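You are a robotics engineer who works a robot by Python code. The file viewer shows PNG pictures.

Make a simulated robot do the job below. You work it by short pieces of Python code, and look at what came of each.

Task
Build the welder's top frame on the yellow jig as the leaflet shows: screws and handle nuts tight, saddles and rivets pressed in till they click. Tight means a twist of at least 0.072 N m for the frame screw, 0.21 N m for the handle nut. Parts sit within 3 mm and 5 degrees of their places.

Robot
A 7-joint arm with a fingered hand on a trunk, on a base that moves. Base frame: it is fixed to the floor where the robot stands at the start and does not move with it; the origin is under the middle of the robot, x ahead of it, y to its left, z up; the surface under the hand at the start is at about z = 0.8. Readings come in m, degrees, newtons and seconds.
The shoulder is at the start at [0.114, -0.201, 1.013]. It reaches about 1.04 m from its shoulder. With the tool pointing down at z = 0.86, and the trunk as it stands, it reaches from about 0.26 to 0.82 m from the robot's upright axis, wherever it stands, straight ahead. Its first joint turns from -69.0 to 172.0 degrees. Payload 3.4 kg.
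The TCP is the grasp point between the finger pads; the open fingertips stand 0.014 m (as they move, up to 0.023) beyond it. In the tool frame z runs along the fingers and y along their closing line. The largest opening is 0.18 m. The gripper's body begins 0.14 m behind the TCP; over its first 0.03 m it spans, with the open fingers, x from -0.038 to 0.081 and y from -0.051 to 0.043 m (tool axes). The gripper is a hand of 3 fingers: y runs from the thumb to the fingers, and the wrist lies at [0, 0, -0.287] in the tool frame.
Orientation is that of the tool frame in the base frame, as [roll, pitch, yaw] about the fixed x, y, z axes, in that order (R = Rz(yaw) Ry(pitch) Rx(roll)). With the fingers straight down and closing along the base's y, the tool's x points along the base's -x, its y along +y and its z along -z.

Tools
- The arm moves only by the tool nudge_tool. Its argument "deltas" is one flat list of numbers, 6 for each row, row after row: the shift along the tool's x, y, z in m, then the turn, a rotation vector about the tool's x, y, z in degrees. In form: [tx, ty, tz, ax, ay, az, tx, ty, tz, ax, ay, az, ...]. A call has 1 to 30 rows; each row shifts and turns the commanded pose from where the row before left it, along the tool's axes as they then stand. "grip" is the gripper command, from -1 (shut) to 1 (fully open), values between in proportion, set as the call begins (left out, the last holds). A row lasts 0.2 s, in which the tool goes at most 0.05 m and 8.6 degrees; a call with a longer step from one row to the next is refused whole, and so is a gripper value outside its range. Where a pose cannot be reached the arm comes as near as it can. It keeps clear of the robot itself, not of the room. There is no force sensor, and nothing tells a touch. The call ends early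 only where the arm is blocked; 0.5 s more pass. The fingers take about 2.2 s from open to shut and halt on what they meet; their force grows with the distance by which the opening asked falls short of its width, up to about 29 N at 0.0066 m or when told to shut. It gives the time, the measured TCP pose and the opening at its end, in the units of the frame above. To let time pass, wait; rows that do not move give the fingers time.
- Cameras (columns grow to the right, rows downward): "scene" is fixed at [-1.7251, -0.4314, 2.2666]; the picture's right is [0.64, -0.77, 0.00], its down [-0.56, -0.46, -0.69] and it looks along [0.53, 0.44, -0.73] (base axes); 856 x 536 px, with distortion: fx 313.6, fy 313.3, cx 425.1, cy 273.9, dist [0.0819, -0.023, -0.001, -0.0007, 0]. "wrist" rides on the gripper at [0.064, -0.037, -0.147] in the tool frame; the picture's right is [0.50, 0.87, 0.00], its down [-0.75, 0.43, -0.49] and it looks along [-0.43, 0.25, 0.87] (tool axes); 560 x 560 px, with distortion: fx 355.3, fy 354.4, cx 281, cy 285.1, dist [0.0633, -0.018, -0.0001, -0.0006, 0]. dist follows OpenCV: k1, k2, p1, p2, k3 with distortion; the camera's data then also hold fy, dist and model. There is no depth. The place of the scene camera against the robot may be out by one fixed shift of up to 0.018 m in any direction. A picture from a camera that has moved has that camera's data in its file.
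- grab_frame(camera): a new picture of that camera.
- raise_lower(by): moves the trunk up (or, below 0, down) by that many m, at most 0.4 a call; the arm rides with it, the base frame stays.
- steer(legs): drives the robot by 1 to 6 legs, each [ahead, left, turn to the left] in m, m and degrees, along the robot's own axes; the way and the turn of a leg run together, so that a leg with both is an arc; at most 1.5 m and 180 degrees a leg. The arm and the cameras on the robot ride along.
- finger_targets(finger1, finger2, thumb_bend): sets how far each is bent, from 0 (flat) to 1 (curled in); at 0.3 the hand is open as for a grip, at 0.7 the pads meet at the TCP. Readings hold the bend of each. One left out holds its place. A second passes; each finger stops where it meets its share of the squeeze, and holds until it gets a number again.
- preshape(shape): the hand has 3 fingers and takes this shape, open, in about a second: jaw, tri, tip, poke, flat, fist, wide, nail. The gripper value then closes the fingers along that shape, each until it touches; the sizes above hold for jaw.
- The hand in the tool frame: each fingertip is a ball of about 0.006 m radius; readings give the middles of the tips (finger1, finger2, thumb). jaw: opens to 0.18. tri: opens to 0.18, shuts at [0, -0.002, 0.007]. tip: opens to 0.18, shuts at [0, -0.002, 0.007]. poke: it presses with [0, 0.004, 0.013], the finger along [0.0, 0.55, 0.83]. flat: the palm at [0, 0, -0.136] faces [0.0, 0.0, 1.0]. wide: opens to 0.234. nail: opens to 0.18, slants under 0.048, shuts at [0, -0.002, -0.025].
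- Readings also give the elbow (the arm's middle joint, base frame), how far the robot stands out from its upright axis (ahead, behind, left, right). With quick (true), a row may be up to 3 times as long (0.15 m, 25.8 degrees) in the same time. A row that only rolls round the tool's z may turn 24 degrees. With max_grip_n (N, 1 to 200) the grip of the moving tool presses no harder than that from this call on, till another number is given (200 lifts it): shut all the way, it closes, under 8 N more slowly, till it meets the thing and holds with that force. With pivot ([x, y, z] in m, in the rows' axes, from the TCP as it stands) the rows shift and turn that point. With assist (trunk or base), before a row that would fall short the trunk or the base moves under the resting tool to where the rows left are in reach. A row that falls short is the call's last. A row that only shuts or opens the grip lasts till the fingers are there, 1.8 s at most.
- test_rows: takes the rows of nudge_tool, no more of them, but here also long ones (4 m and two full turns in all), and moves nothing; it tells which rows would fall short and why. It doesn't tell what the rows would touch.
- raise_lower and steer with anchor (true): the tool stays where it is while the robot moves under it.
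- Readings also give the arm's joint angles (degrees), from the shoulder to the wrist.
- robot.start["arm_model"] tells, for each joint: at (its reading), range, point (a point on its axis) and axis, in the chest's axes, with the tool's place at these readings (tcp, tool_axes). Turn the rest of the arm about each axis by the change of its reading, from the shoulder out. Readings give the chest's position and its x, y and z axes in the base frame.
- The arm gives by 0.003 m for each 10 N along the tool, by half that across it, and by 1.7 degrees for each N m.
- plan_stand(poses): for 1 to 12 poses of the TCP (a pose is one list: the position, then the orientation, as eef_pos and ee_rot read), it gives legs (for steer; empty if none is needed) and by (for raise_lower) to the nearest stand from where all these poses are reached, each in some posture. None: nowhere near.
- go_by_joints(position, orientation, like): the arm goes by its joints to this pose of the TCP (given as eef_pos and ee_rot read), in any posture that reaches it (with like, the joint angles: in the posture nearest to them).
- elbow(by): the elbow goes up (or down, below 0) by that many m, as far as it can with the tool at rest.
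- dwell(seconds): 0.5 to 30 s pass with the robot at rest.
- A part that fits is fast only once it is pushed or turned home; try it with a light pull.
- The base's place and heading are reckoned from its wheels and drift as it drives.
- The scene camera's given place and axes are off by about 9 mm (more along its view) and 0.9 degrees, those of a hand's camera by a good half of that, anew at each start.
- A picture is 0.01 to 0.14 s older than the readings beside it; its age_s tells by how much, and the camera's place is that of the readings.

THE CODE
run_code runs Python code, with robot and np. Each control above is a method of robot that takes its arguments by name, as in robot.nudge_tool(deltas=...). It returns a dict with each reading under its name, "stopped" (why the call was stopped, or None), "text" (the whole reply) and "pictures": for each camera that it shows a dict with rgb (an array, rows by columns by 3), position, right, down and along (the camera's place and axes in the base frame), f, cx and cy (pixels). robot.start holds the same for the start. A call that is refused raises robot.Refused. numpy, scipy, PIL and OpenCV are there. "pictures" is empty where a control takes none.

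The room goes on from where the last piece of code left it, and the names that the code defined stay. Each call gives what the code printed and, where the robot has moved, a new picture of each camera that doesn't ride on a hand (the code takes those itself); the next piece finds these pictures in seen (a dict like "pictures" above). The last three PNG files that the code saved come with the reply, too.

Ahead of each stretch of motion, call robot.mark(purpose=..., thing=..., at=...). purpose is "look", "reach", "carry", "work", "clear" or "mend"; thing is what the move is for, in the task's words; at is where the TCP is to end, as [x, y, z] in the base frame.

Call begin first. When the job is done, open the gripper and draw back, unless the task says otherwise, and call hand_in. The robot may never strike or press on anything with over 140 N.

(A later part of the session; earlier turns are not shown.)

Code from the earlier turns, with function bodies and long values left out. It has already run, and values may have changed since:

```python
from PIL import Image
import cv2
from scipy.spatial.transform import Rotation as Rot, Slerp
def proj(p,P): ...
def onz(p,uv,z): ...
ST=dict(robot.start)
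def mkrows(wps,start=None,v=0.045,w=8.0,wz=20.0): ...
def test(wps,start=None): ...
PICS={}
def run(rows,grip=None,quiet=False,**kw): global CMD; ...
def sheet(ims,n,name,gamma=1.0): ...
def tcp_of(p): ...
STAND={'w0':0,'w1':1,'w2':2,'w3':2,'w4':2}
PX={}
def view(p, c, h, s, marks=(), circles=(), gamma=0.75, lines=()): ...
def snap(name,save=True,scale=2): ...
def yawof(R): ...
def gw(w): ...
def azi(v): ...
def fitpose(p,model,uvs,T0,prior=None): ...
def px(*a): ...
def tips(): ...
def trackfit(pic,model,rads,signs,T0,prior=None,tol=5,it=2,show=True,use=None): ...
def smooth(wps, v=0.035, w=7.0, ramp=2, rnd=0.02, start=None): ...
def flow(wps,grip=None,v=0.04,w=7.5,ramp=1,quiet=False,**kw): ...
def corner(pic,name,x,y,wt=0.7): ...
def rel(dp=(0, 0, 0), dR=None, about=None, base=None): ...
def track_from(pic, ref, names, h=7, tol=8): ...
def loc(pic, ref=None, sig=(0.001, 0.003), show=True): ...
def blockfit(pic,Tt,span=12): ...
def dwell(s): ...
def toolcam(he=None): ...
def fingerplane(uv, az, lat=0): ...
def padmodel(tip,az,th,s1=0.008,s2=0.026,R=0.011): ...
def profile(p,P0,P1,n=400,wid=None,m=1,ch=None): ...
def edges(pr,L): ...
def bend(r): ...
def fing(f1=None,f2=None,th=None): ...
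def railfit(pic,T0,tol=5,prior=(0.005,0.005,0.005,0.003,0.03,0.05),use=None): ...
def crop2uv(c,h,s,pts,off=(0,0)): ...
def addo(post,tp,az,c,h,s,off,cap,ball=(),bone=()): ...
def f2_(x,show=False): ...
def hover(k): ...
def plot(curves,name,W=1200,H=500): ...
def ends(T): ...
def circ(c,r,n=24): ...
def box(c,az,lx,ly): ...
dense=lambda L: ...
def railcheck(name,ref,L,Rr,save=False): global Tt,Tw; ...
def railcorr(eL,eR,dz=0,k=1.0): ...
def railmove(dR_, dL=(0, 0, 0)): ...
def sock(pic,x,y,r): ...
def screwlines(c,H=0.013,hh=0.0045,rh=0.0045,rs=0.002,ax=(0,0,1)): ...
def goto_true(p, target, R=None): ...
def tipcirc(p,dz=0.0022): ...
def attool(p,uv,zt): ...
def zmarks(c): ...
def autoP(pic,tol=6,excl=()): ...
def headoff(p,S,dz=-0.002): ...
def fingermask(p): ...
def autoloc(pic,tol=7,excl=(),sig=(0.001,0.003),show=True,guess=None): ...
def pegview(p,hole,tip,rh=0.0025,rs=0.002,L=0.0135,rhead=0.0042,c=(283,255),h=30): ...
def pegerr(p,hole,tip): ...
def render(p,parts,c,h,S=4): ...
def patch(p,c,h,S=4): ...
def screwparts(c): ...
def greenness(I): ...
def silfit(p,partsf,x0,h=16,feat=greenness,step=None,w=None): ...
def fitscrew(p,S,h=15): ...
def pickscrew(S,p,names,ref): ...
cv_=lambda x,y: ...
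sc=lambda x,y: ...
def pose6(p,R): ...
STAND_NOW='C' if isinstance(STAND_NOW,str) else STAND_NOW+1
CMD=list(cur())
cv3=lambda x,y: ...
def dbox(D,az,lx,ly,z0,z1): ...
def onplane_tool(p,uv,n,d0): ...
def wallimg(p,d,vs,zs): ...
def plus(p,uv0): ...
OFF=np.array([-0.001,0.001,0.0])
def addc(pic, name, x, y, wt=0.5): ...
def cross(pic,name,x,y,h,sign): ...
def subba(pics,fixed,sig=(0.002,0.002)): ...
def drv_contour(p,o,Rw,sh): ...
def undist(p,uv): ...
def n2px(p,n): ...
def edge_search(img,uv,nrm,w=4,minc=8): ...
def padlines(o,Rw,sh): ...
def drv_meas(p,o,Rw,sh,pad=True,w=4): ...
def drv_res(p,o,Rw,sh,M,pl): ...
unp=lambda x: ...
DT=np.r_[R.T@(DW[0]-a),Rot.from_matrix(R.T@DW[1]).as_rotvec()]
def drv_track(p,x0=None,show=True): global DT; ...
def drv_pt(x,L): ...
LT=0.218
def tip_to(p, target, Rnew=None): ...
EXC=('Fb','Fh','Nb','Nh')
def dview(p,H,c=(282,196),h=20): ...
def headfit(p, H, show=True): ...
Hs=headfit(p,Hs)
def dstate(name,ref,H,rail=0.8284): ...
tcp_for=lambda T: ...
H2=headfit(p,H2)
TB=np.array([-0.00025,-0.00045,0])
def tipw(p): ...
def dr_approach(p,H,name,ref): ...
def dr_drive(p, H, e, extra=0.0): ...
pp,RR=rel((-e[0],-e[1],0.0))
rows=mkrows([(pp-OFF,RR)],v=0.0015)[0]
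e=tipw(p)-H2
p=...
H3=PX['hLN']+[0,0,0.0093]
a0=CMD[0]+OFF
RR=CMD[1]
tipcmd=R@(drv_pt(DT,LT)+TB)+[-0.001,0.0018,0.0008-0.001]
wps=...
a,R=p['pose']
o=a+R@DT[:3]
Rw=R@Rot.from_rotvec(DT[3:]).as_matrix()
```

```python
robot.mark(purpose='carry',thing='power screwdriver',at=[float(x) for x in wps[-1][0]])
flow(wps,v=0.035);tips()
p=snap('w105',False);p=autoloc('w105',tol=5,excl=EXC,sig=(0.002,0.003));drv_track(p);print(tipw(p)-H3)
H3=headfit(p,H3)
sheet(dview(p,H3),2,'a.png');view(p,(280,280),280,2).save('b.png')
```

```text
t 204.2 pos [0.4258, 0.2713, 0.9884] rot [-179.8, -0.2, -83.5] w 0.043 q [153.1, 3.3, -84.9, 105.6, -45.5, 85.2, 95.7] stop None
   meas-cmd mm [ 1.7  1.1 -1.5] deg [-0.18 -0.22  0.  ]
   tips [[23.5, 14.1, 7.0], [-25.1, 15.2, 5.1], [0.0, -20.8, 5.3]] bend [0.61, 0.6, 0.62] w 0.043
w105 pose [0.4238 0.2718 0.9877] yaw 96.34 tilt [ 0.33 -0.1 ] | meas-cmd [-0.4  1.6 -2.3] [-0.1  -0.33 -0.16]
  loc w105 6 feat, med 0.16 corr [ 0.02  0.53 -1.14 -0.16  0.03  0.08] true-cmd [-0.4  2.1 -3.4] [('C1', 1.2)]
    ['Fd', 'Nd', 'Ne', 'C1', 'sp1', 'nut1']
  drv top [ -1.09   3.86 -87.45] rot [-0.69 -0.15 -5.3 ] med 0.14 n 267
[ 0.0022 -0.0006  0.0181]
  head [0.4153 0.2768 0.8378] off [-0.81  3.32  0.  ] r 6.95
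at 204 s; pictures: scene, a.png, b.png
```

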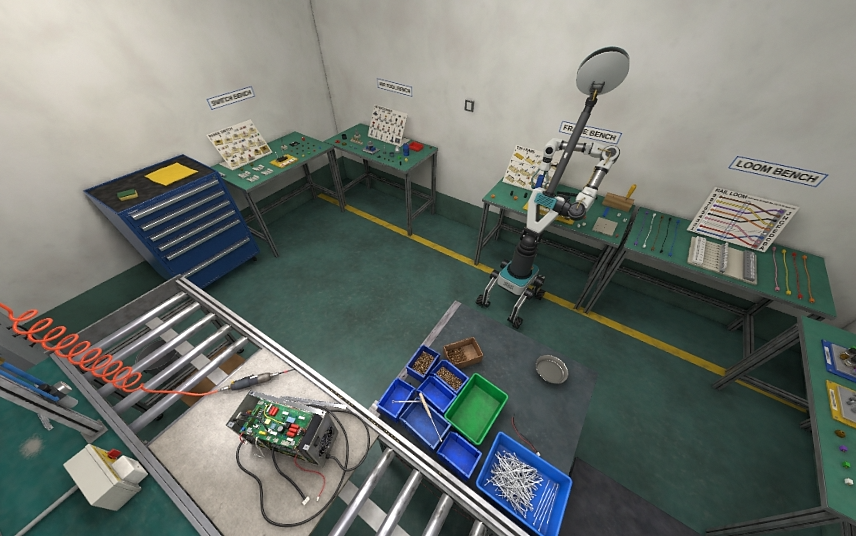

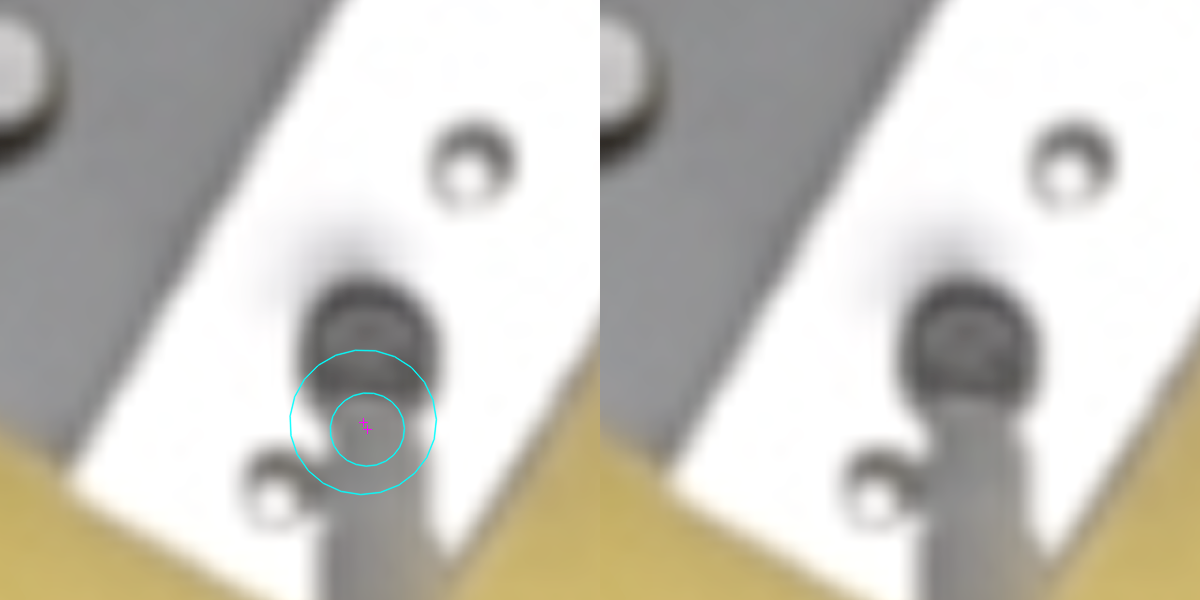

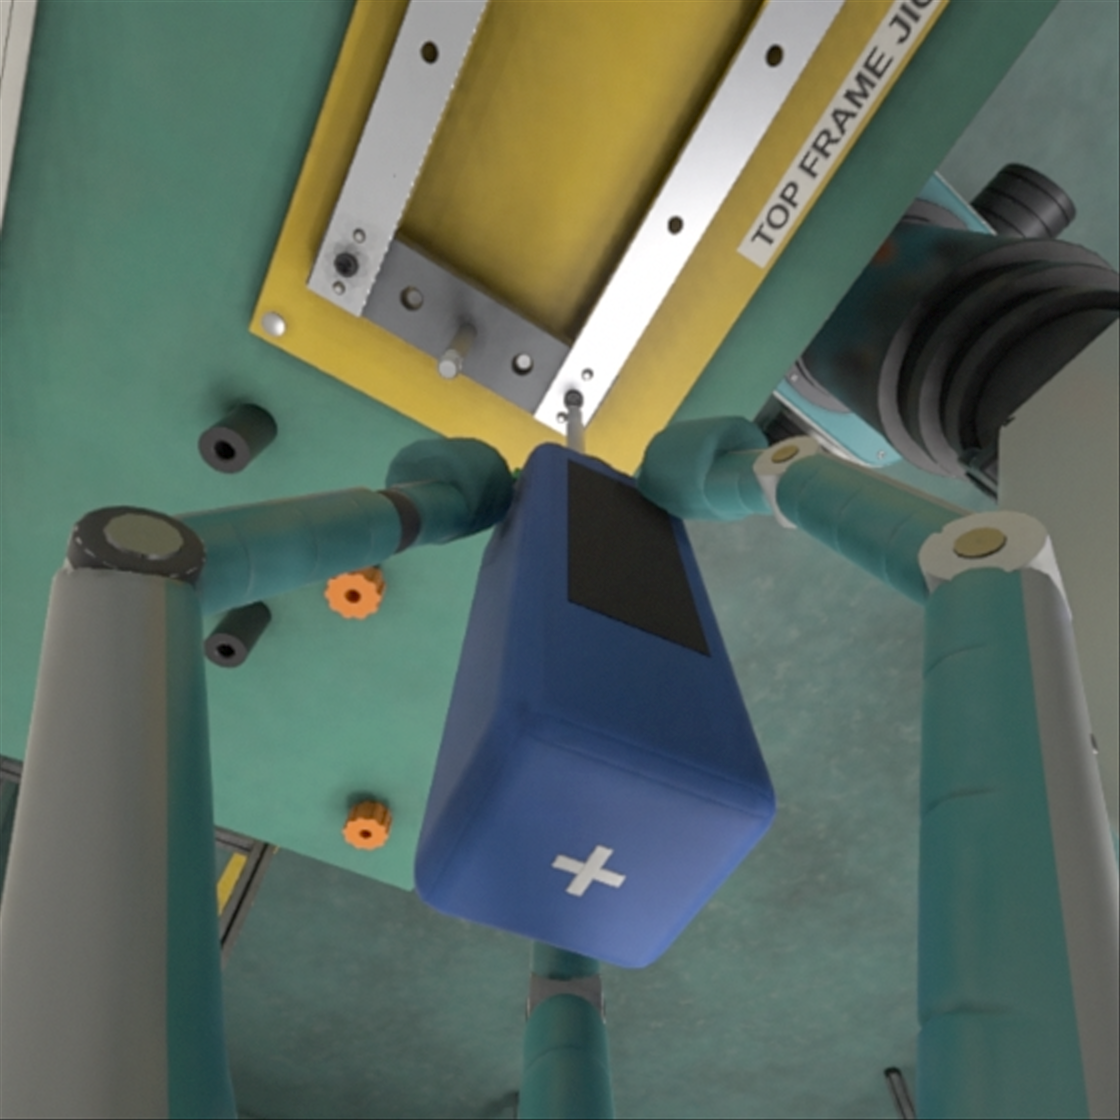

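```python
H3=onz(p,np.array([262+370/15,176+353/15]),0.8358)[0]+[0,0,0.002];print(H3,(H3-PX['hLN'])*1000)
robot.mark(purpose='work',thing='frame screw',at=[0.422,0.272,0.96])
p,e=dr_approach(p,H3,'w106','w105')
```

```text
[0.417  0.2738 0.8378] [0.891  0.3189 9.3   ]
w106 pose [0.423  0.2736 0.9715] yaw 96.39 tilt [ 0.28 -0.16] | meas-cmd [ 0.1  2.4 -2.7] [-0.16 -0.28 -0.11]
  loc w106 6 feat, med 0.07 corr [ 0.12  0.01 -0.93  0.    0.02  0.07] true-cmd [ 0.3  2.5 -3.7] []
  drv top [ -1.04   4.65 -87.53] rot [-0.23 -0.16 -5.37] med 0.15 n 263
[1.45 0.75 2.31]
at 205 s; pictures: scene, a.png
```

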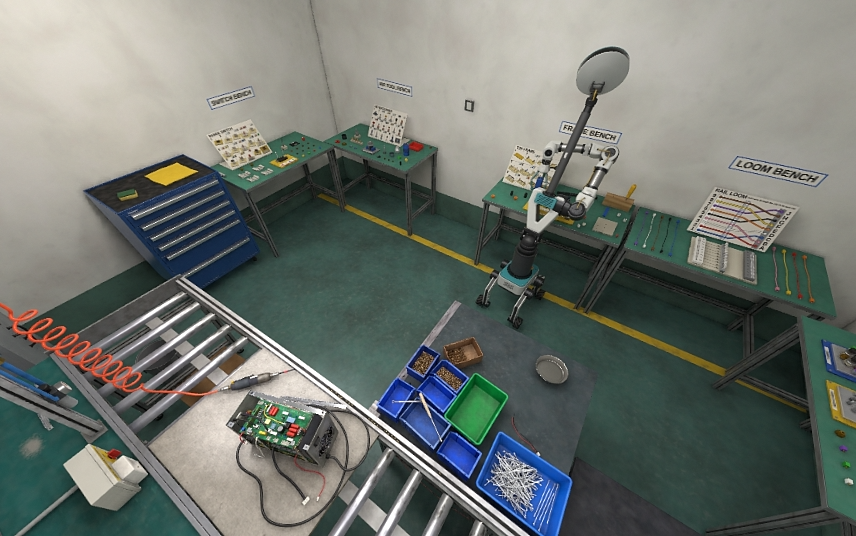

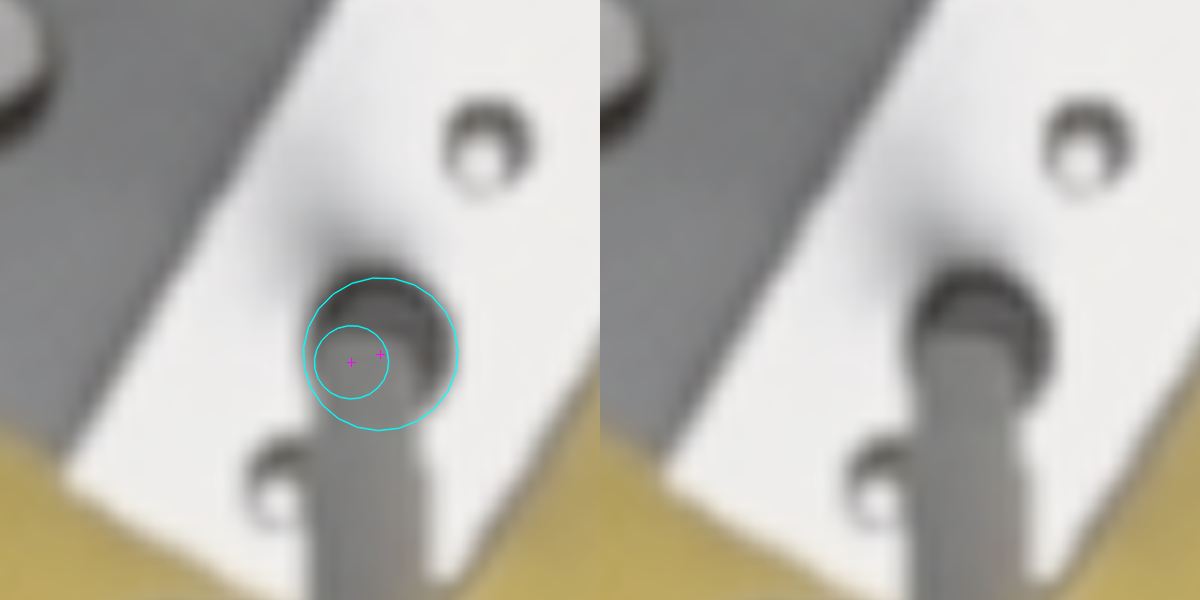

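```python
def twist(rgb,uv0):
    g=rgb[...,0].astype(float);x,y=int(uv0[0]),int(uv0[1]);h=30
    w=g[y-h:y+h+1,x-h:x+h+1];lo=np.percentile(w,50);hi=np.percentile(w,98);m=np.clip((w-lo)/(hi-lo),0,1);m[m<0.4]=0
    Y,X=np.mgrid[-h:h+1,-h:h+1];c=((m*X).sum()+1j*(m*Y).sum())/m.sum();z=X+1j*Y-c;z=z.real+1j*z.imag*1.25
    return np.degrees(np.angle((m*z**4/(np.abs(z)**2+1)).sum()))/4,np.array([x+c.real,y+c.imag])
for n in ('w96','w97','w98','w102','w103','w104','w106'): print(n,twist(PICS[n]['rgb'],plus(PICS[n],np.array([285,422]))[0]))
def dr_drive2(p,e,run_mm,names,total):
    uv=plus(p,np.array([290,430]))[0];t0,uv=twist(p['rgb'],uv)
    d0=e[2]+0.0057
    pp,RR=rel((-e[0],-e[1],-0.001));rows=[mkrows([(pp-OFF,RR)],v=0.01)[0]]
    n=int(np.ceil((d0-0.001)/0.002));rows.append(np.tile([0,0,(d0-0.001)/n,0,0,0],(n,1)))
    d3=total+e[2]-d0;n=int(np.ceil(d3/0.00028));rows.append(np.tile([0,0,d3/n,0,0,0],(n,1)));rows=np.vstack(rows)
    run(rows);log=[];hit=0;last=None
    for i in range(10):
        nm=names+'_%d'%i;r=robot.grab_frame(camera='wrist');q=dict(r['pictures']['wrist']);t,uv=twist(q['rgb'],uv);dt=(t-t0+45)%90-45
        log.append((r.get('time'),round(dt,1),r.get('ee_rot'),r.get('eef_pos')));q['tips']=np.array(ST['fingertips']);q['cmd']=(CMD[0].copy(),CMD[1].copy());PICS[nm]=q;STAND[nm]=STAND_NOW;log[-1]+=(nm,)
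        if abs(dt)>3: hit+=1
        if hit>=2: break
        if last is not None and r.get('time')==last: break
        last=r.get('time')
    if hit: 
        pp,RR=rel((0,0,0.004));run(mkrows([(pp-OFF,RR)],v=0.01)[0])
    for l in log:
        print(l);PICS[l[-1]]['pose']=tcp_of(PICS[l[-1]])
    return hit,[l[-1] for l in log]
print(robot.grab_frame(camera='wrist').keys())
```

```text
w96 (np.float64(29.665306317502306), array([290.1099, 417.4155]))
w97 (np.float64(21.53499238469671), array([292.9724, 418.1138]))
w98 (np.float64(24.46003553163809), array([284.6412, 421.1236]))
w102 (np.float64(27.66229599450665), array([287.2291, 419.2582]))
w103 (np.float64(16.360065239209188), array([284.9471, 440.1425]))
w104 (np.float64(24.639815921417004), array([281.6635, 441.3282]))
w106 (np.float64(25.227056533043267), array([297.3716, 436.6192]))
dict_keys(['stopped', 'text', 'taken', 'pictures'])
at 205 s; pictures: none, as the robot has not moved
```

```python
r=robot.grab_frame(camera='wrist');print(r['text'][:300],r['taken'])
```

```text
taken
at 205 s; pictures: none, as the robot has not moved
```

```python
def dr_poll(t0,uv,names,nmax=14):
    log=[];hit=0;last=None
    for i in range(nmax):
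        nm=names+'_%d'%i;q=dict(robot.grab_frame(camera='wrist')['pictures']['wrist']);t,uv=twist(q['rgb'],uv);dt=(t-t0+45)%90-45
        q['tips']=np.array(ST['fingertips']);q['cmd']=(CMD[0].copy(),CMD[1].copy());PICS[nm]=q;STAND[nm]=STAND_NOW;log.append((nm,round(float(dt),1)))
        if abs(dt)>3: hit+=1
        if hit>=2: break
        if last is not None and np.allclose(q['position'],last,atol=1e-6): break
        last=np.array(q['position'])
    if hit:
        pp,RR=rel((0,0,0.005));run(mkrows([(pp-OFF,RR)],v=0.01)[0])
    for l in log: PICS[l[0]]['pose']=tcp_of(PICS[l[0]])
    print(log);return hit,[l[0] for l in log]
def dr_drive2(p,e,names,total):
    uv=plus(p,np.array([292,432]))[0];t0,uv=twist(p['rgb'],uv)
    d0=e[2]+0.0057
    pp,RR=rel((-e[0],-e[1],-0.001));rows=[mkrows([(pp-OFF,RR)],v=0.01)[0]]
    n=int(np.ceil((d0-0.001)/0.002));rows.append(np.tile([0,0,(d0-0.001)/n,0,0,0],(n,1)))
    d3=total+e[2]-d0;n=int(np.ceil(d3/0.00028));rows.append(np.tile([0,0,d3/n,0,0,0],(n,1)));rows=np.vstack(rows)
    run(rows);return dr_poll(t0,uv,names)+(t0,uv)
def dr_report(ns,ref,H):
    for n in ns:
        p=loc(n,ref,show=False);drv_track(p);t=tipw(p);print(n,np.round((t-H)[:2]*1000,2),'over rail %.2f'%((t[2]-0.8284)*1000),'yaw %.2f'%yawof(p['pose'][1]),np.round((p['pose'][0]-PICS[n]['cmd'][0])*1000,1))
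    return p
hit,ns,t0,uv=dr_drive2(p,e*[0.65,0.65,1],'w107',0.0100)
p=dr_report([ns[0]]+ns[-2:],'w105',H3)
sheet(dview(p,H3-[0,0,0.0053],c=(286,205)),2,'a.png')
```

```text
t 210.0 pos [0.4217, 0.2728, 0.9638] rot [180.0, 0.1, -83.6] w 0.044 q [151.7, 2.6, -86.2, 107.8, -47.2, 82.4, 97.1] stop None
   meas-cmd mm [-0.2  2.1  1.8] deg [ 0.1   0.01 -0.1 ]
t 212.6 pos [0.4228, 0.2734, 0.9619] rot [-179.9, -0.1, -83.3] w 0.0434 q [151.8, 2.6, -86.2, 108.0, -47.4, 82.4, 97.2] stop None
   meas-cmd mm [ 0.9  2.7 -5.1] deg [-0.09 -0.11  0.2 ]
[('w107_0', -1.8), ('w107_1', -2.2), ('w107_2', -2.5), ('w107_3', -3.0), ('w107_4', -5.5), ('w107_5', -6.0)]
  drv top [ -0.79   6.39 -89.23] rot [ 0.85  0.09 -6.84] med 0.16 n 274
w107_0 [1.7  0.74] over rail 5.95 yaw 96.42 [-0.5  3.2  1.1]
  drv top [  0.9    4.65 -88.73] rot [ -0.18  -0.77 -10.79] med 0.13 n 272
w107_4 [-0.36  1.35] over rail 2.92 yaw 96.51 [-0.2  3.  -1.4]
  drv top [  0.68   4.9  -88.64] rot [ -0.14  -0.72 -10.92] med 0.13 n 269
w107_5 [-0.43  1.39] over rail 2.89 yaw 96.56 [-0.2  3.  -1.3]
at 213 s; pictures: scene, a.png
```

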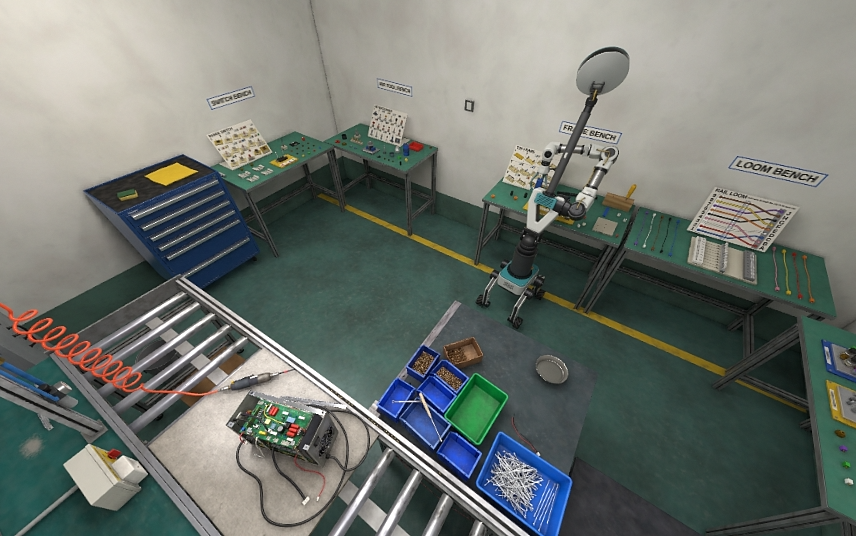

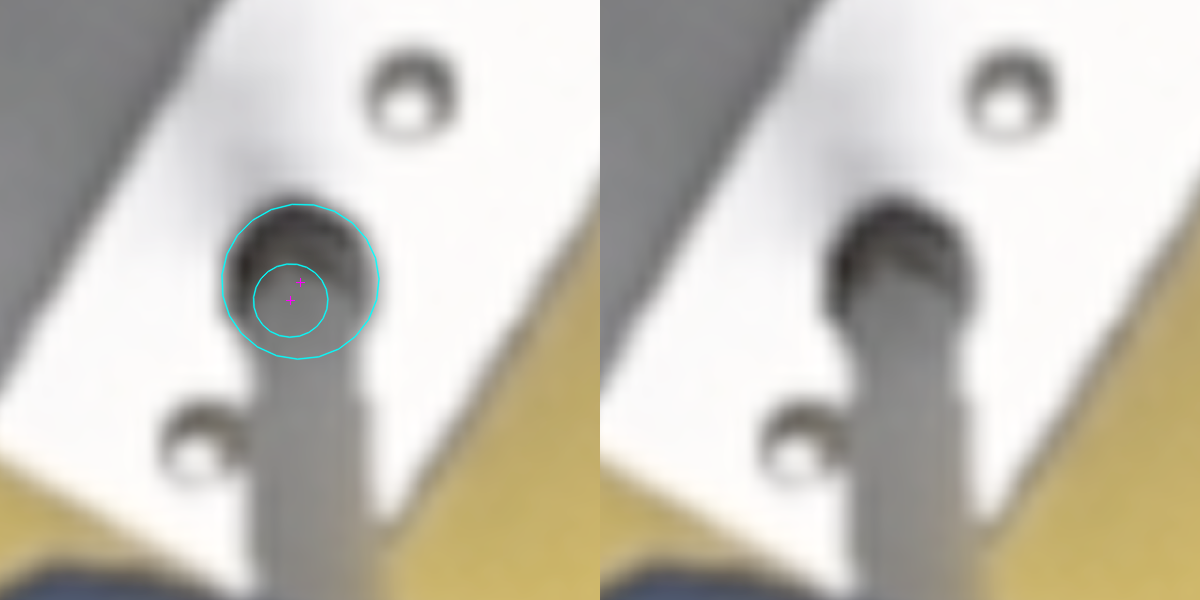

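```python
p=dr_report(ns[1:4],'w105',H3)
q=snap('w108',False);p=dr_report(['w108'],'w105',H3);t0,uv=twist(q['rgb'],uv)
run(np.tile([0,0,0.0022,0,0,0],(3,1)))
def dr_hold(t0,uv,names,n=3,lift=0.006):
    log=[]
    for i in range(n):
        nm=names+'_%d'%i;q=dict(robot.grab_frame(camera='wrist')['pictures']['wrist']);t,uv=twist(q['rgb'],uv);dt=(t-t0+45)%90-45
        q['tips']=np.array(ST['fingertips']);q['cmd']=(CMD[0].copy(),CMD[1].copy());PICS[nm]=q;STAND[nm]=STAND_NOW;log.append((nm,round(float(dt),1)))
    pp,RR=rel((0,0,lift));run(mkrows([(pp-OFF,RR)],v=0.01)[0])
    for l in log: PICS[l[0]]['pose']=tcp_of(PICS[l[0]])
    print(log);return [l[0] for l in log]
ns=dr_hold(t0,uv,'w109',3,0.0066)
p=dr_report(ns,'w105',H3)
sheet(dview(p,H3-[0,0,0.0053],c=(286,205)),2,'a.png')
```

```text
drv top [ -0.42   2.87 -89.27] rot [-1.14 -0.21 -7.63] med 0.13 n 268
w107_1 [-2.32  0.18] over rail 5.79 yaw 96.42 [-0.5  3.   0.9]
  drv top [  0.29   4.45 -88.87] rot [-0.21 -0.58 -7.76] med 0.16 n 266
w107_2 [-0.38  1.38] over rail 3.93 yaw 96.45 [-0.2  3.2 -0.5]
  drv top [  0.37   4.52 -88.65] rot [-0.26 -0.64 -8.22] med 0.16 n 265
w107_3 [-0.37  1.43] over rail 2.83 yaw 96.44 [-0.   3.  -1.4]
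w108 pose [0.4221 0.2728 0.9627] yaw 96.57 tilt [ 0.29 -0.15] | meas-cmd [ 0.2  2.1 -4.2] [-0.15 -0.29  0.07]
  drv top [  0.13   3.7  -87.54] rot [-0.61 -0.68 -8.37] med 0.12 n 263
w108 [-0.3   1.36] over rail 3.01 yaw 96.59 [ 0.2  2.9 -5.1]
t 213.8 pos [0.4221, 0.2727, 0.9612] rot [180.0, 0.1, -83.5] w 0.044 q [151.6, 2.6, -86.3, 108.1, -47.5, 82.2, 97.2] stop None
   meas-cmd mm [0.2 2.  0.8] deg [0.1  0.01 0.  ]
t 214.6 pos [0.423, 0.2728, 0.9636] rot [-179.9, 0.0, -83.4] w 0.043 q [151.9, 2.6, -86.0, 108.0, -47.3, 82.5, 97.2] stop None
   meas-cmd mm [ 1.1  2.1 -3.4] deg [ 0.01 -0.1   0.1 ]
[('w109_0', -0.1), ('w109_1', -0.1), ('w109_2', -0.2)]
  drv top [ -0.13   4.34 -88.8 ] rot [-0.29 -0.53 -8.11] med 0.15 n 269
w109_0 [-0.47  1.41] over rail 2.94 yaw 96.52 [-0.2  2.9  0.2]
  drv top [ -0.14   4.36 -88.79] rot [-0.25 -0.52 -8.07] med 0.16 n 263
w109_1 [-0.36  1.43] over rail 2.93 yaw 96.52 [-0.2  2.9  0.2]
  drv top [ -0.16   4.38 -88.77] rot [-0.25 -0.52 -8.09] med 0.15 n 266
w109_2 [-0.37  1.42] over rail 2.91 yaw 96.53 [-0.2  2.9  0.2]
at 215 s; pictures: scene, a.png
```

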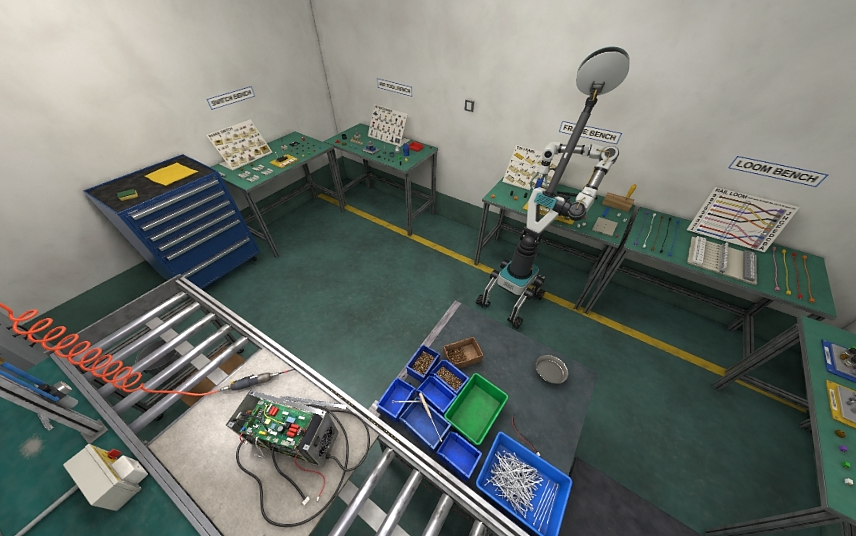

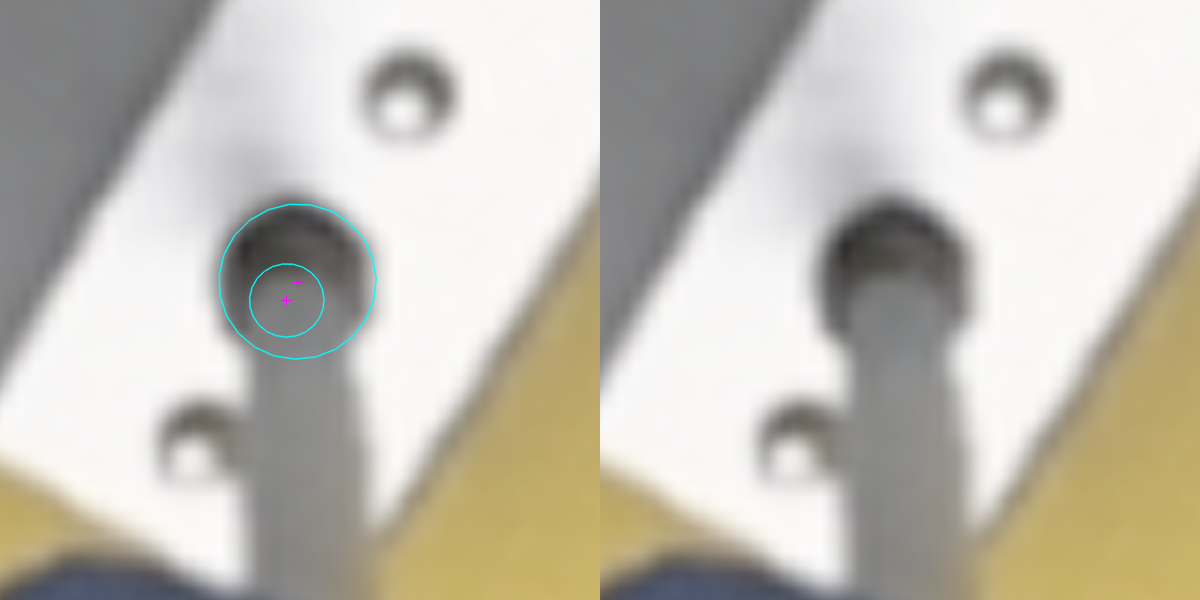

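```python
ims=[]
for n,H in [(n,Hs) for n in ('w96','w97','w98')]+[(n,H2) for n in ('w103','w104')]+[(n,H3) for n in ('w107_0','w107_1','w107_2','w107_3','w107_4','w107_5','w108','w109_0','w109_1','w109_2')]:
    c=PICS[n]['cal'];u=proj(c,np.r_[H[:2],0.833])[0];im=np.array(view(c,(u[0],u[1]+2),10,13,gamma=0.7));cv2.putText(im,n,(5,18),0,0.6,(255,0,0),2);ims.append(Image.fromarray(im))
sheet(ims,5,'a.png')
```

```text
at 215 s; pictures: a.png
```

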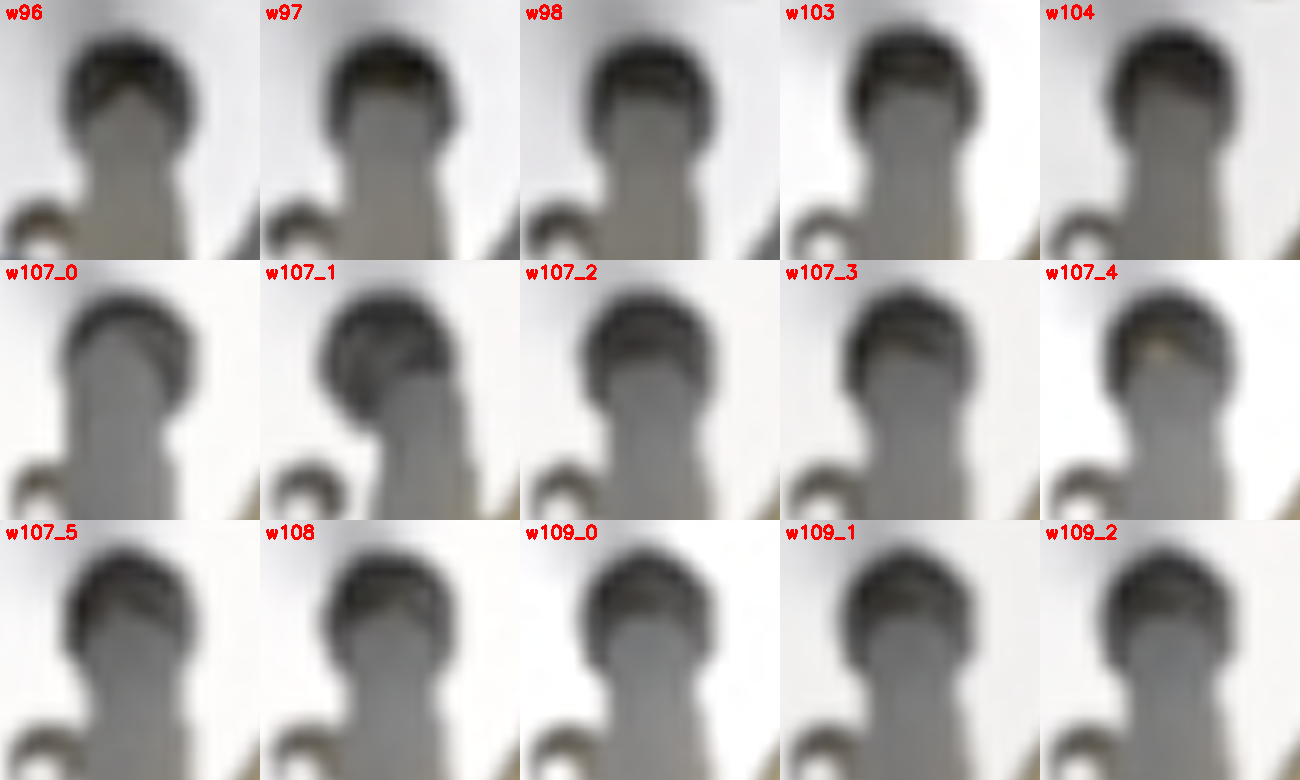

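```python
H4s=PX['hLF']+[0,0,0.0077];EB=np.array([-0.0007,0.0011,0])
a0=CMD[0]+OFF;RR=CMD[1];a,R=p['pose'];x_=DT.copy();x_[2]+=0.0012;tipcmd=R@(drv_pt(x_,LT)+TB)+[0.0,0.0027,-0.0037];print(tipcmd)
wps=[(a0+[0,0,0.011],RR,0.007),(tcp_for([0.435,0.258,0.861]),RR),(tcp_for([0.472,0.249,0.866]),RR),(tcp_for([0.505,0.266,0.865]),RR),(tcp_for(H4s+[0,0,0.026]),RR,0.015)]
robot.mark(purpose='carry',thing='power screwdriver',at=[float(x) for x in wps[-1][0]])
flow(wps,v=0.03);tips()
p=snap('w110',False);p=autoloc('w110',tol=5,excl=EXC,sig=(0.002,0.003));drv_track(p);print(tipw(p)-H4s)
H4f=headfit(p,H4s)
sheet(dview(p,H4f,c=(284,200)),2,'a.png');view(p,(280,280),280,2).save('b.png')
```

```text
[-0.0051  0.0043 -0.1341]
t 216.8 pos [0.5254, 0.2824, 0.9944] rot [179.9, -0.1, -83.6] w 0.0427 q [147.8, 4.0, -89.1, 93.6, -51.0, 91.2, 83.6] stop None
   meas-cmd mm [ 0.5  1.5 -1.8] deg [-0.11  0.09 -0.1 ]
   tips [[23.1, 14.0, 5.6], [-26.8, 14.7, 5.1], [0.0, -20.8, 5.3]] bend [0.61, 0.6, 0.62] w 0.0427
w110 pose [0.5255 0.2838 0.9943] yaw 96.44 tilt [ 0.36 -0.15] | meas-cmd [ 0.6  2.9 -2. ] [-0.15 -0.36 -0.06]
  loc w110 6 feat, med 0.18 corr [-1.54 -0.1  -1.27 -0.1  -0.    0.13] true-cmd [-0.9  2.8 -3.2] []
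    ['Fd', 'Fe', 'Nd', 'Ne', 'C2', 'sp2']
  drv top [ -1.83   3.55 -87.54] rot [-0.93  0.17 -4.82] med 0.13 n 269
[-0.0017 -0.0016  0.0264]
  head [0.5198 0.2853 0.8361] off [-0.    0.13  0.  ] r 5.20
at 217 s; pictures: scene, a.png, b.png
```

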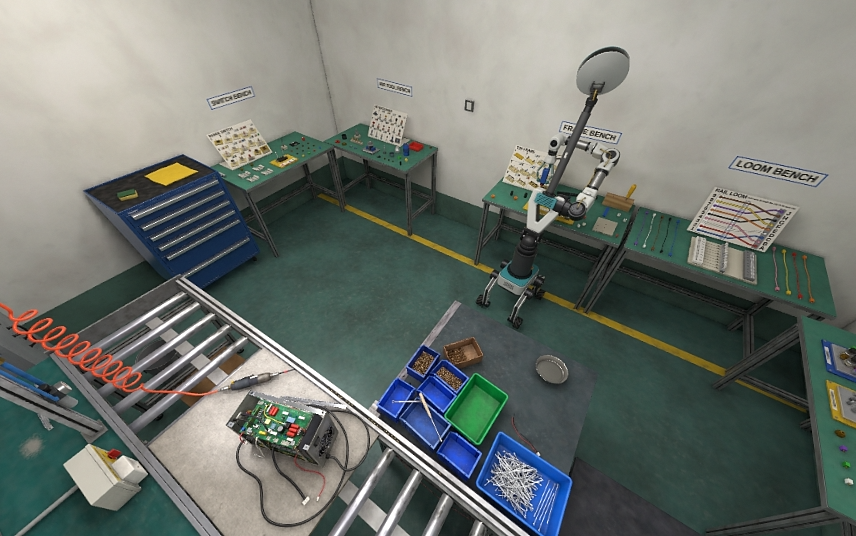

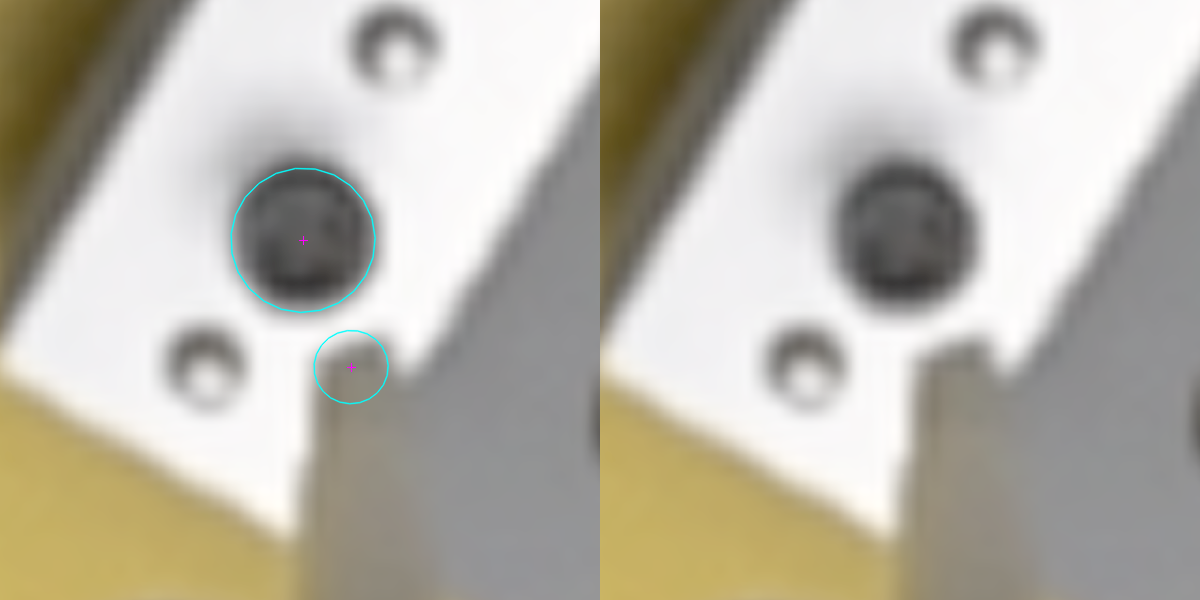

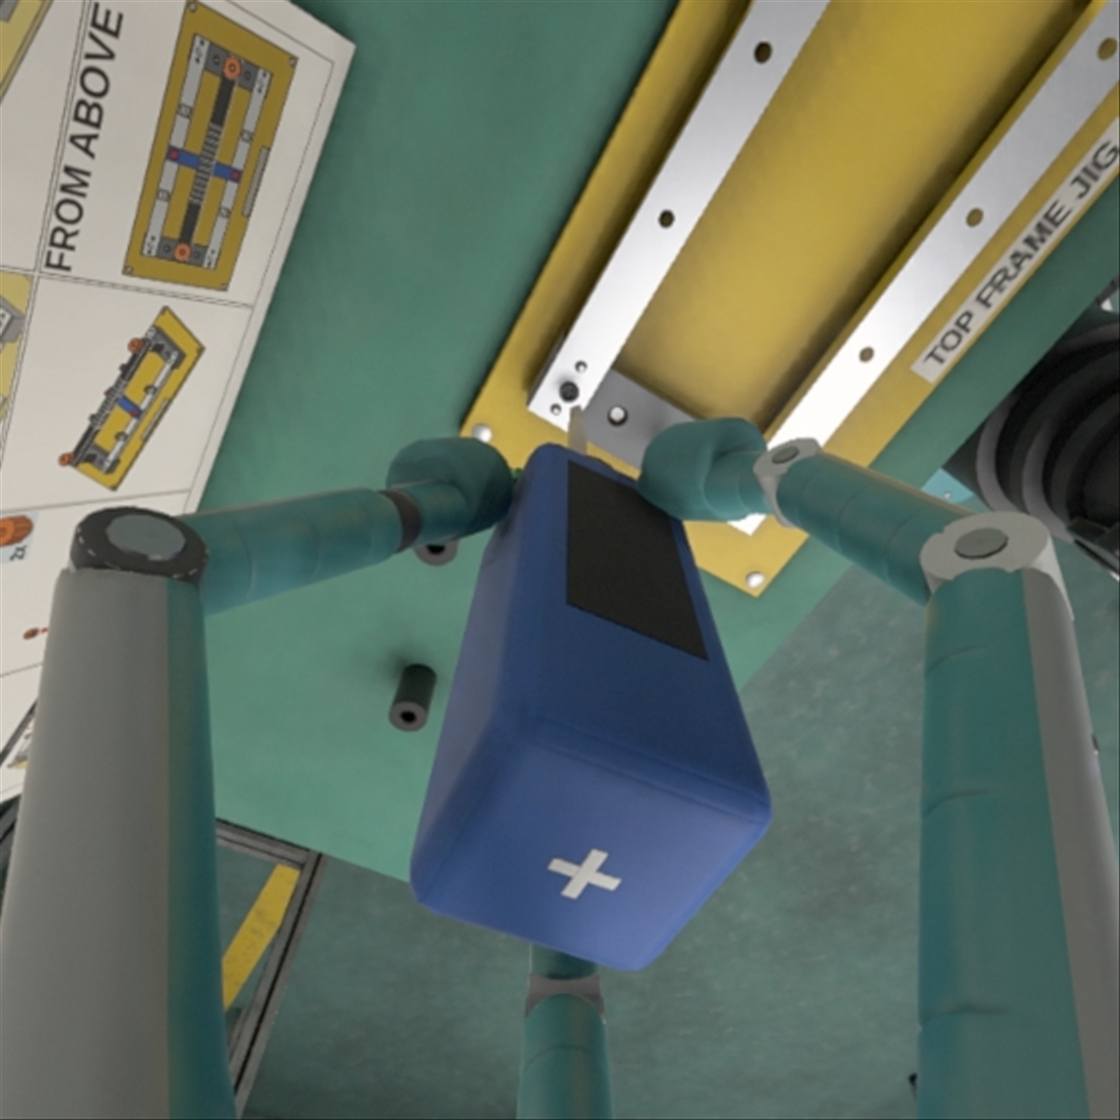

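```python
robot.mark(purpose='work',thing='frame screw',at=[0.526,0.284,0.96])
p,e=dr_approach(p,H4f+EB,'w111','w110')
```

```text
w111 pose [0.5259 0.2867 0.9695] yaw 96.34 tilt [ 0.31 -0.1 ] | meas-cmd [-0.   3.  -2.8] [-0.1  -0.31 -0.16]
  loc w111 6 feat, med 0.08 corr [-0.23 -0.07 -0.37 -0.06 -0.02  0.19] true-cmd [-0.2  3.  -3.2] []
  drv top [ -1.51   2.31 -87.41] rot [-1.67  0.06 -5.81] med 0.14 n 269
[-0.98  0.1   2.45]
at 218 s; pictures: scene, a.png
```

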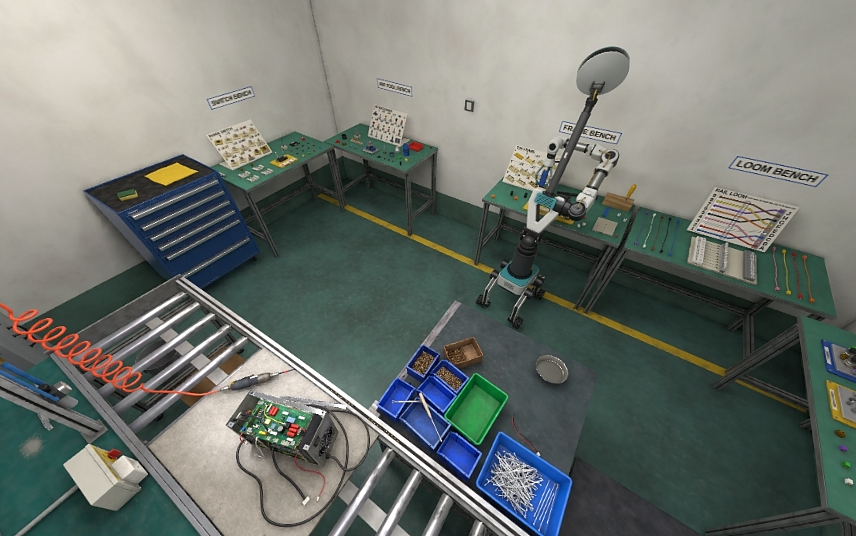

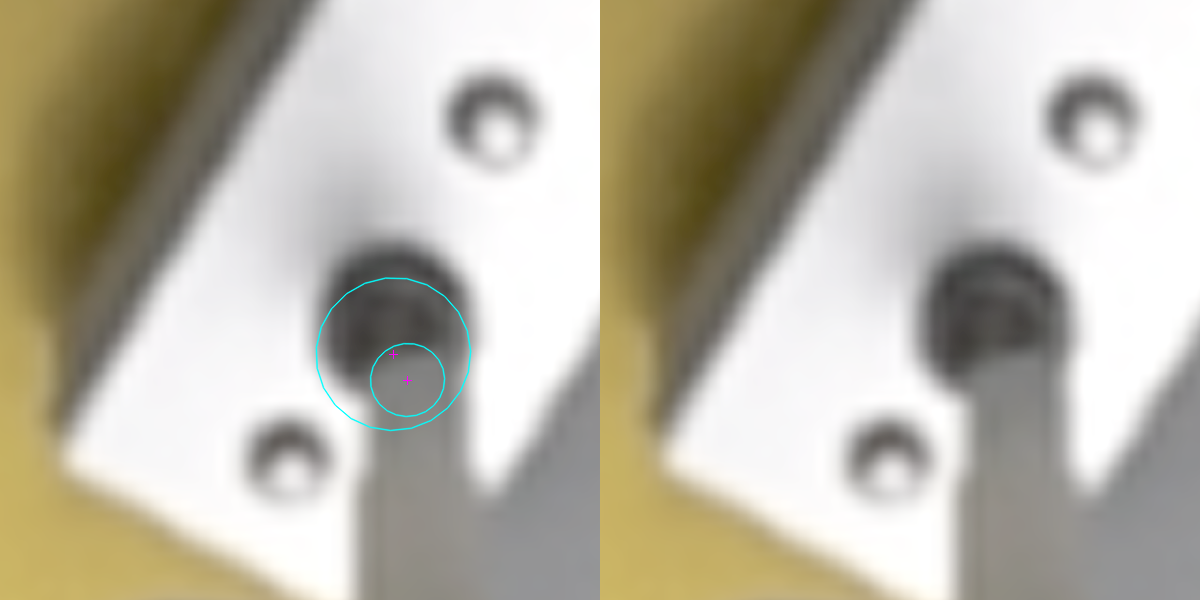

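```python
def dr_poll(t0,uv,names,nmax=16,nhit=6):
    log=[];hit=0;last=None
    for i in range(nmax):
        nm=names+'_%d'%i;q=dict(robot.grab_frame(camera='wrist')['pictures']['wrist']);t,uv=twist(q['rgb'],uv);dt=(t-t0+45)%90-45
        q['tips']=np.array(ST['fingertips']);q['cmd']=(CMD[0].copy(),CMD[1].copy());PICS[nm]=q;STAND[nm]=STAND_NOW;log.append((nm,round(float(dt),1)))
        if abs(dt)>4: hit+=1
        if hit>=nhit: break
        if last is not None and np.allclose(q['position'],last,atol=1e-6): print('rest');break
        last=np.array(q['position'])
    if hit>=nhit:
        pp,RR=rel((0,0,0.005));run(mkrows([(pp-OFF,RR)],v=0.01)[0])
    for l in log: PICS[l[0]]['pose']=tcp_of(PICS[l[0]])
    print(log);return hit,[l[0] for l in log]
def dr_drive2(p,e,names,total,d0=0.0075,rate=0.00035):
    uv=plus(p,np.array([292,432]))[0];t0,uv=twist(p['rgb'],uv)
    d0=e[2]+d0
    pp,RR=rel((-e[0],-e[1],-0.0008));rows=[mkrows([(pp-OFF,RR)],v=0.01)[0]]
    n=int(np.ceil((d0-0.0008)/0.002));rows.append(np.tile([0,0,(d0-0.0008)/n,0,0,0],(n,1)))
    d3=total+e[2]-d0;n=int(np.ceil(d3/rate));rows.append(np.tile([0,0,d3/n,0,0,0],(n,1)));rows=np.vstack(rows)
    run(rows);return dr_poll(t0,uv,names)+(t0,uv)
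hit,ns,t0,uv=dr_drive2(p,np.array([-0.00125,-0.00015,e[2]]),'w112',0.0092,d0=0.0072)
p=dr_report(ns,'w110',H4f)
def bitsheet(ns,H):
    ims=[]
    for n in ns:
        c=PICS[n]['cal'];u=proj(c,np.r_[H[:2],0.833])[0];im=np.array(view(c,(u[0],u[1]+2),10,13,gamma=0.7));cv2.putText(im,n,(5,18),0,0.6,(255,0,0),2);ims.append(Image.fromarray(im))
    sheet(ims,5,'a.png')
bitsheet(ns,H4f)
```

```text
t 221.0 pos [0.5257, 0.2866, 0.9636] rot [179.8, 0.0, -83.6] w 0.0444 q [145.6, 3.5, -90.7, 95.8, -53.2, 88.2, 84.8] stop None
   meas-cmd mm [-1.4  2.8  3. ] deg [-0.02  0.2  -0.1 ]
rest
[('w112_0', -0.7), ('w112_1', -0.7), ('w112_2', -0.7), ('w112_3', -0.7), ('w112_4', -0.7), ('w112_5', -0.7), ('w112_6', -0.7), ('w112_7', -0.7), ('w112_8', -0.7), ('w112_9', -0.7), ('w112_10', -0.7), ('w112_11', -0.6), ('w112_12', -1.0), ('w112_13', -3.5)]
  drv top [ -1.25   2.91 -89.23] rot [-1.09  0.19 -6.52] med 0.15 n 276
w112_0 [-0.23  1.09] over rail 4.79 yaw 96.51 [-1.1  2.9  1.3]
  drv top [ -1.22   2.73 -89.12] rot [-1.17  0.18 -6.54] med 0.13 n 272
w112_1 [-0.25  1.06] over rail 4.44 yaw 96.49 [-1.   2.9  1. ]
  drv top [ -1.18   2.93 -89.1 ] rot [-1.1   0.16 -6.42] med 0.13 n 273
w112_2 [-0.23  1.09] over rail 4.17 yaw 96.51 [-1.1  2.9  0.8]
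  drv top [ -1.17   2.76 -89.  ] rot [-1.17  0.14 -6.48] med 0.13 n 273
w112_3 [-0.25  1.12] over rail 3.97 yaw 96.51 [-1.   3.   0.7]
  drv top [ -1.19   2.85 -88.98] rot [-1.14  0.16 -6.45] med 0.15 n 274
w112_4 [-0.19  1.07] over rail 3.85 yaw 96.51 [-1.   2.9  0.6]
  drv top [ -1.14   2.67 -88.94] rot [-1.2   0.14 -6.46] med 0.15 n 276
w112_5 [-0.26  1.09] over rail 3.65 yaw 96.51 [-1.1  2.9  0.4]
  drv top [ -1.08   2.84 -88.93] rot [-1.17  0.12 -6.4 ] med 0.15 n 275
w112_6 [-0.22  1.07] over rail 3.47 yaw 96.51 [-1.   2.9  0.3]
  drv top [ -1.08   2.64 -88.88] rot [-1.22  0.1  -6.42] med 0.15 n 272
w112_7 [-0.29  1.09] over rail 3.26 yaw 96.52 [-1.   2.8  0.1]
  drv top [ -1.09   2.68 -88.81] rot [-1.23  0.09 -6.42] med 0.14 n 277
w112_8 [-0.25  1.15] over rail 3.21 yaw 96.53 [-1.   2.9  0.1]
  drv top [ -1.06   2.79 -88.82] rot [-1.19  0.09 -6.35] med 0.13 n 274
w112_9 [-0.27  1.08] over rail 2.96 yaw 96.53 [-1.   2.8 -0.1]
  drv top [ -1.06   2.7  -88.83] rot [-1.21  0.09 -6.38] med 0.13 n 272
w112_10 [-0.27  1.08] over rail 2.84 yaw 96.53 [-1.   2.9 -0.3]
  drv top [ -1.04   2.59 -88.76] rot [-1.23  0.08 -6.38] med 0.13 n 274
w112_11 [-0.26  1.09] over rail 2.71 yaw 96.54 [-1.   2.8 -0.3]
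  drv top [ -1.06   2.84 -88.77] rot [-1.17  0.08 -6.55] med 0.13 n 273
w112_12 [-0.26  1.09] over rail 2.59 yaw 96.54 [-1.   2.8 -0.4]
  drv top [ -0.6    2.74 -88.78] rot [-1.19 -0.08 -9.09] med 0.12 n 273
w112_13 [-0.21  1.1 ] over rail 2.67 yaw 96.57 [-1.   2.8 -0.4]
at 225 s; pictures: scene, a.png
```

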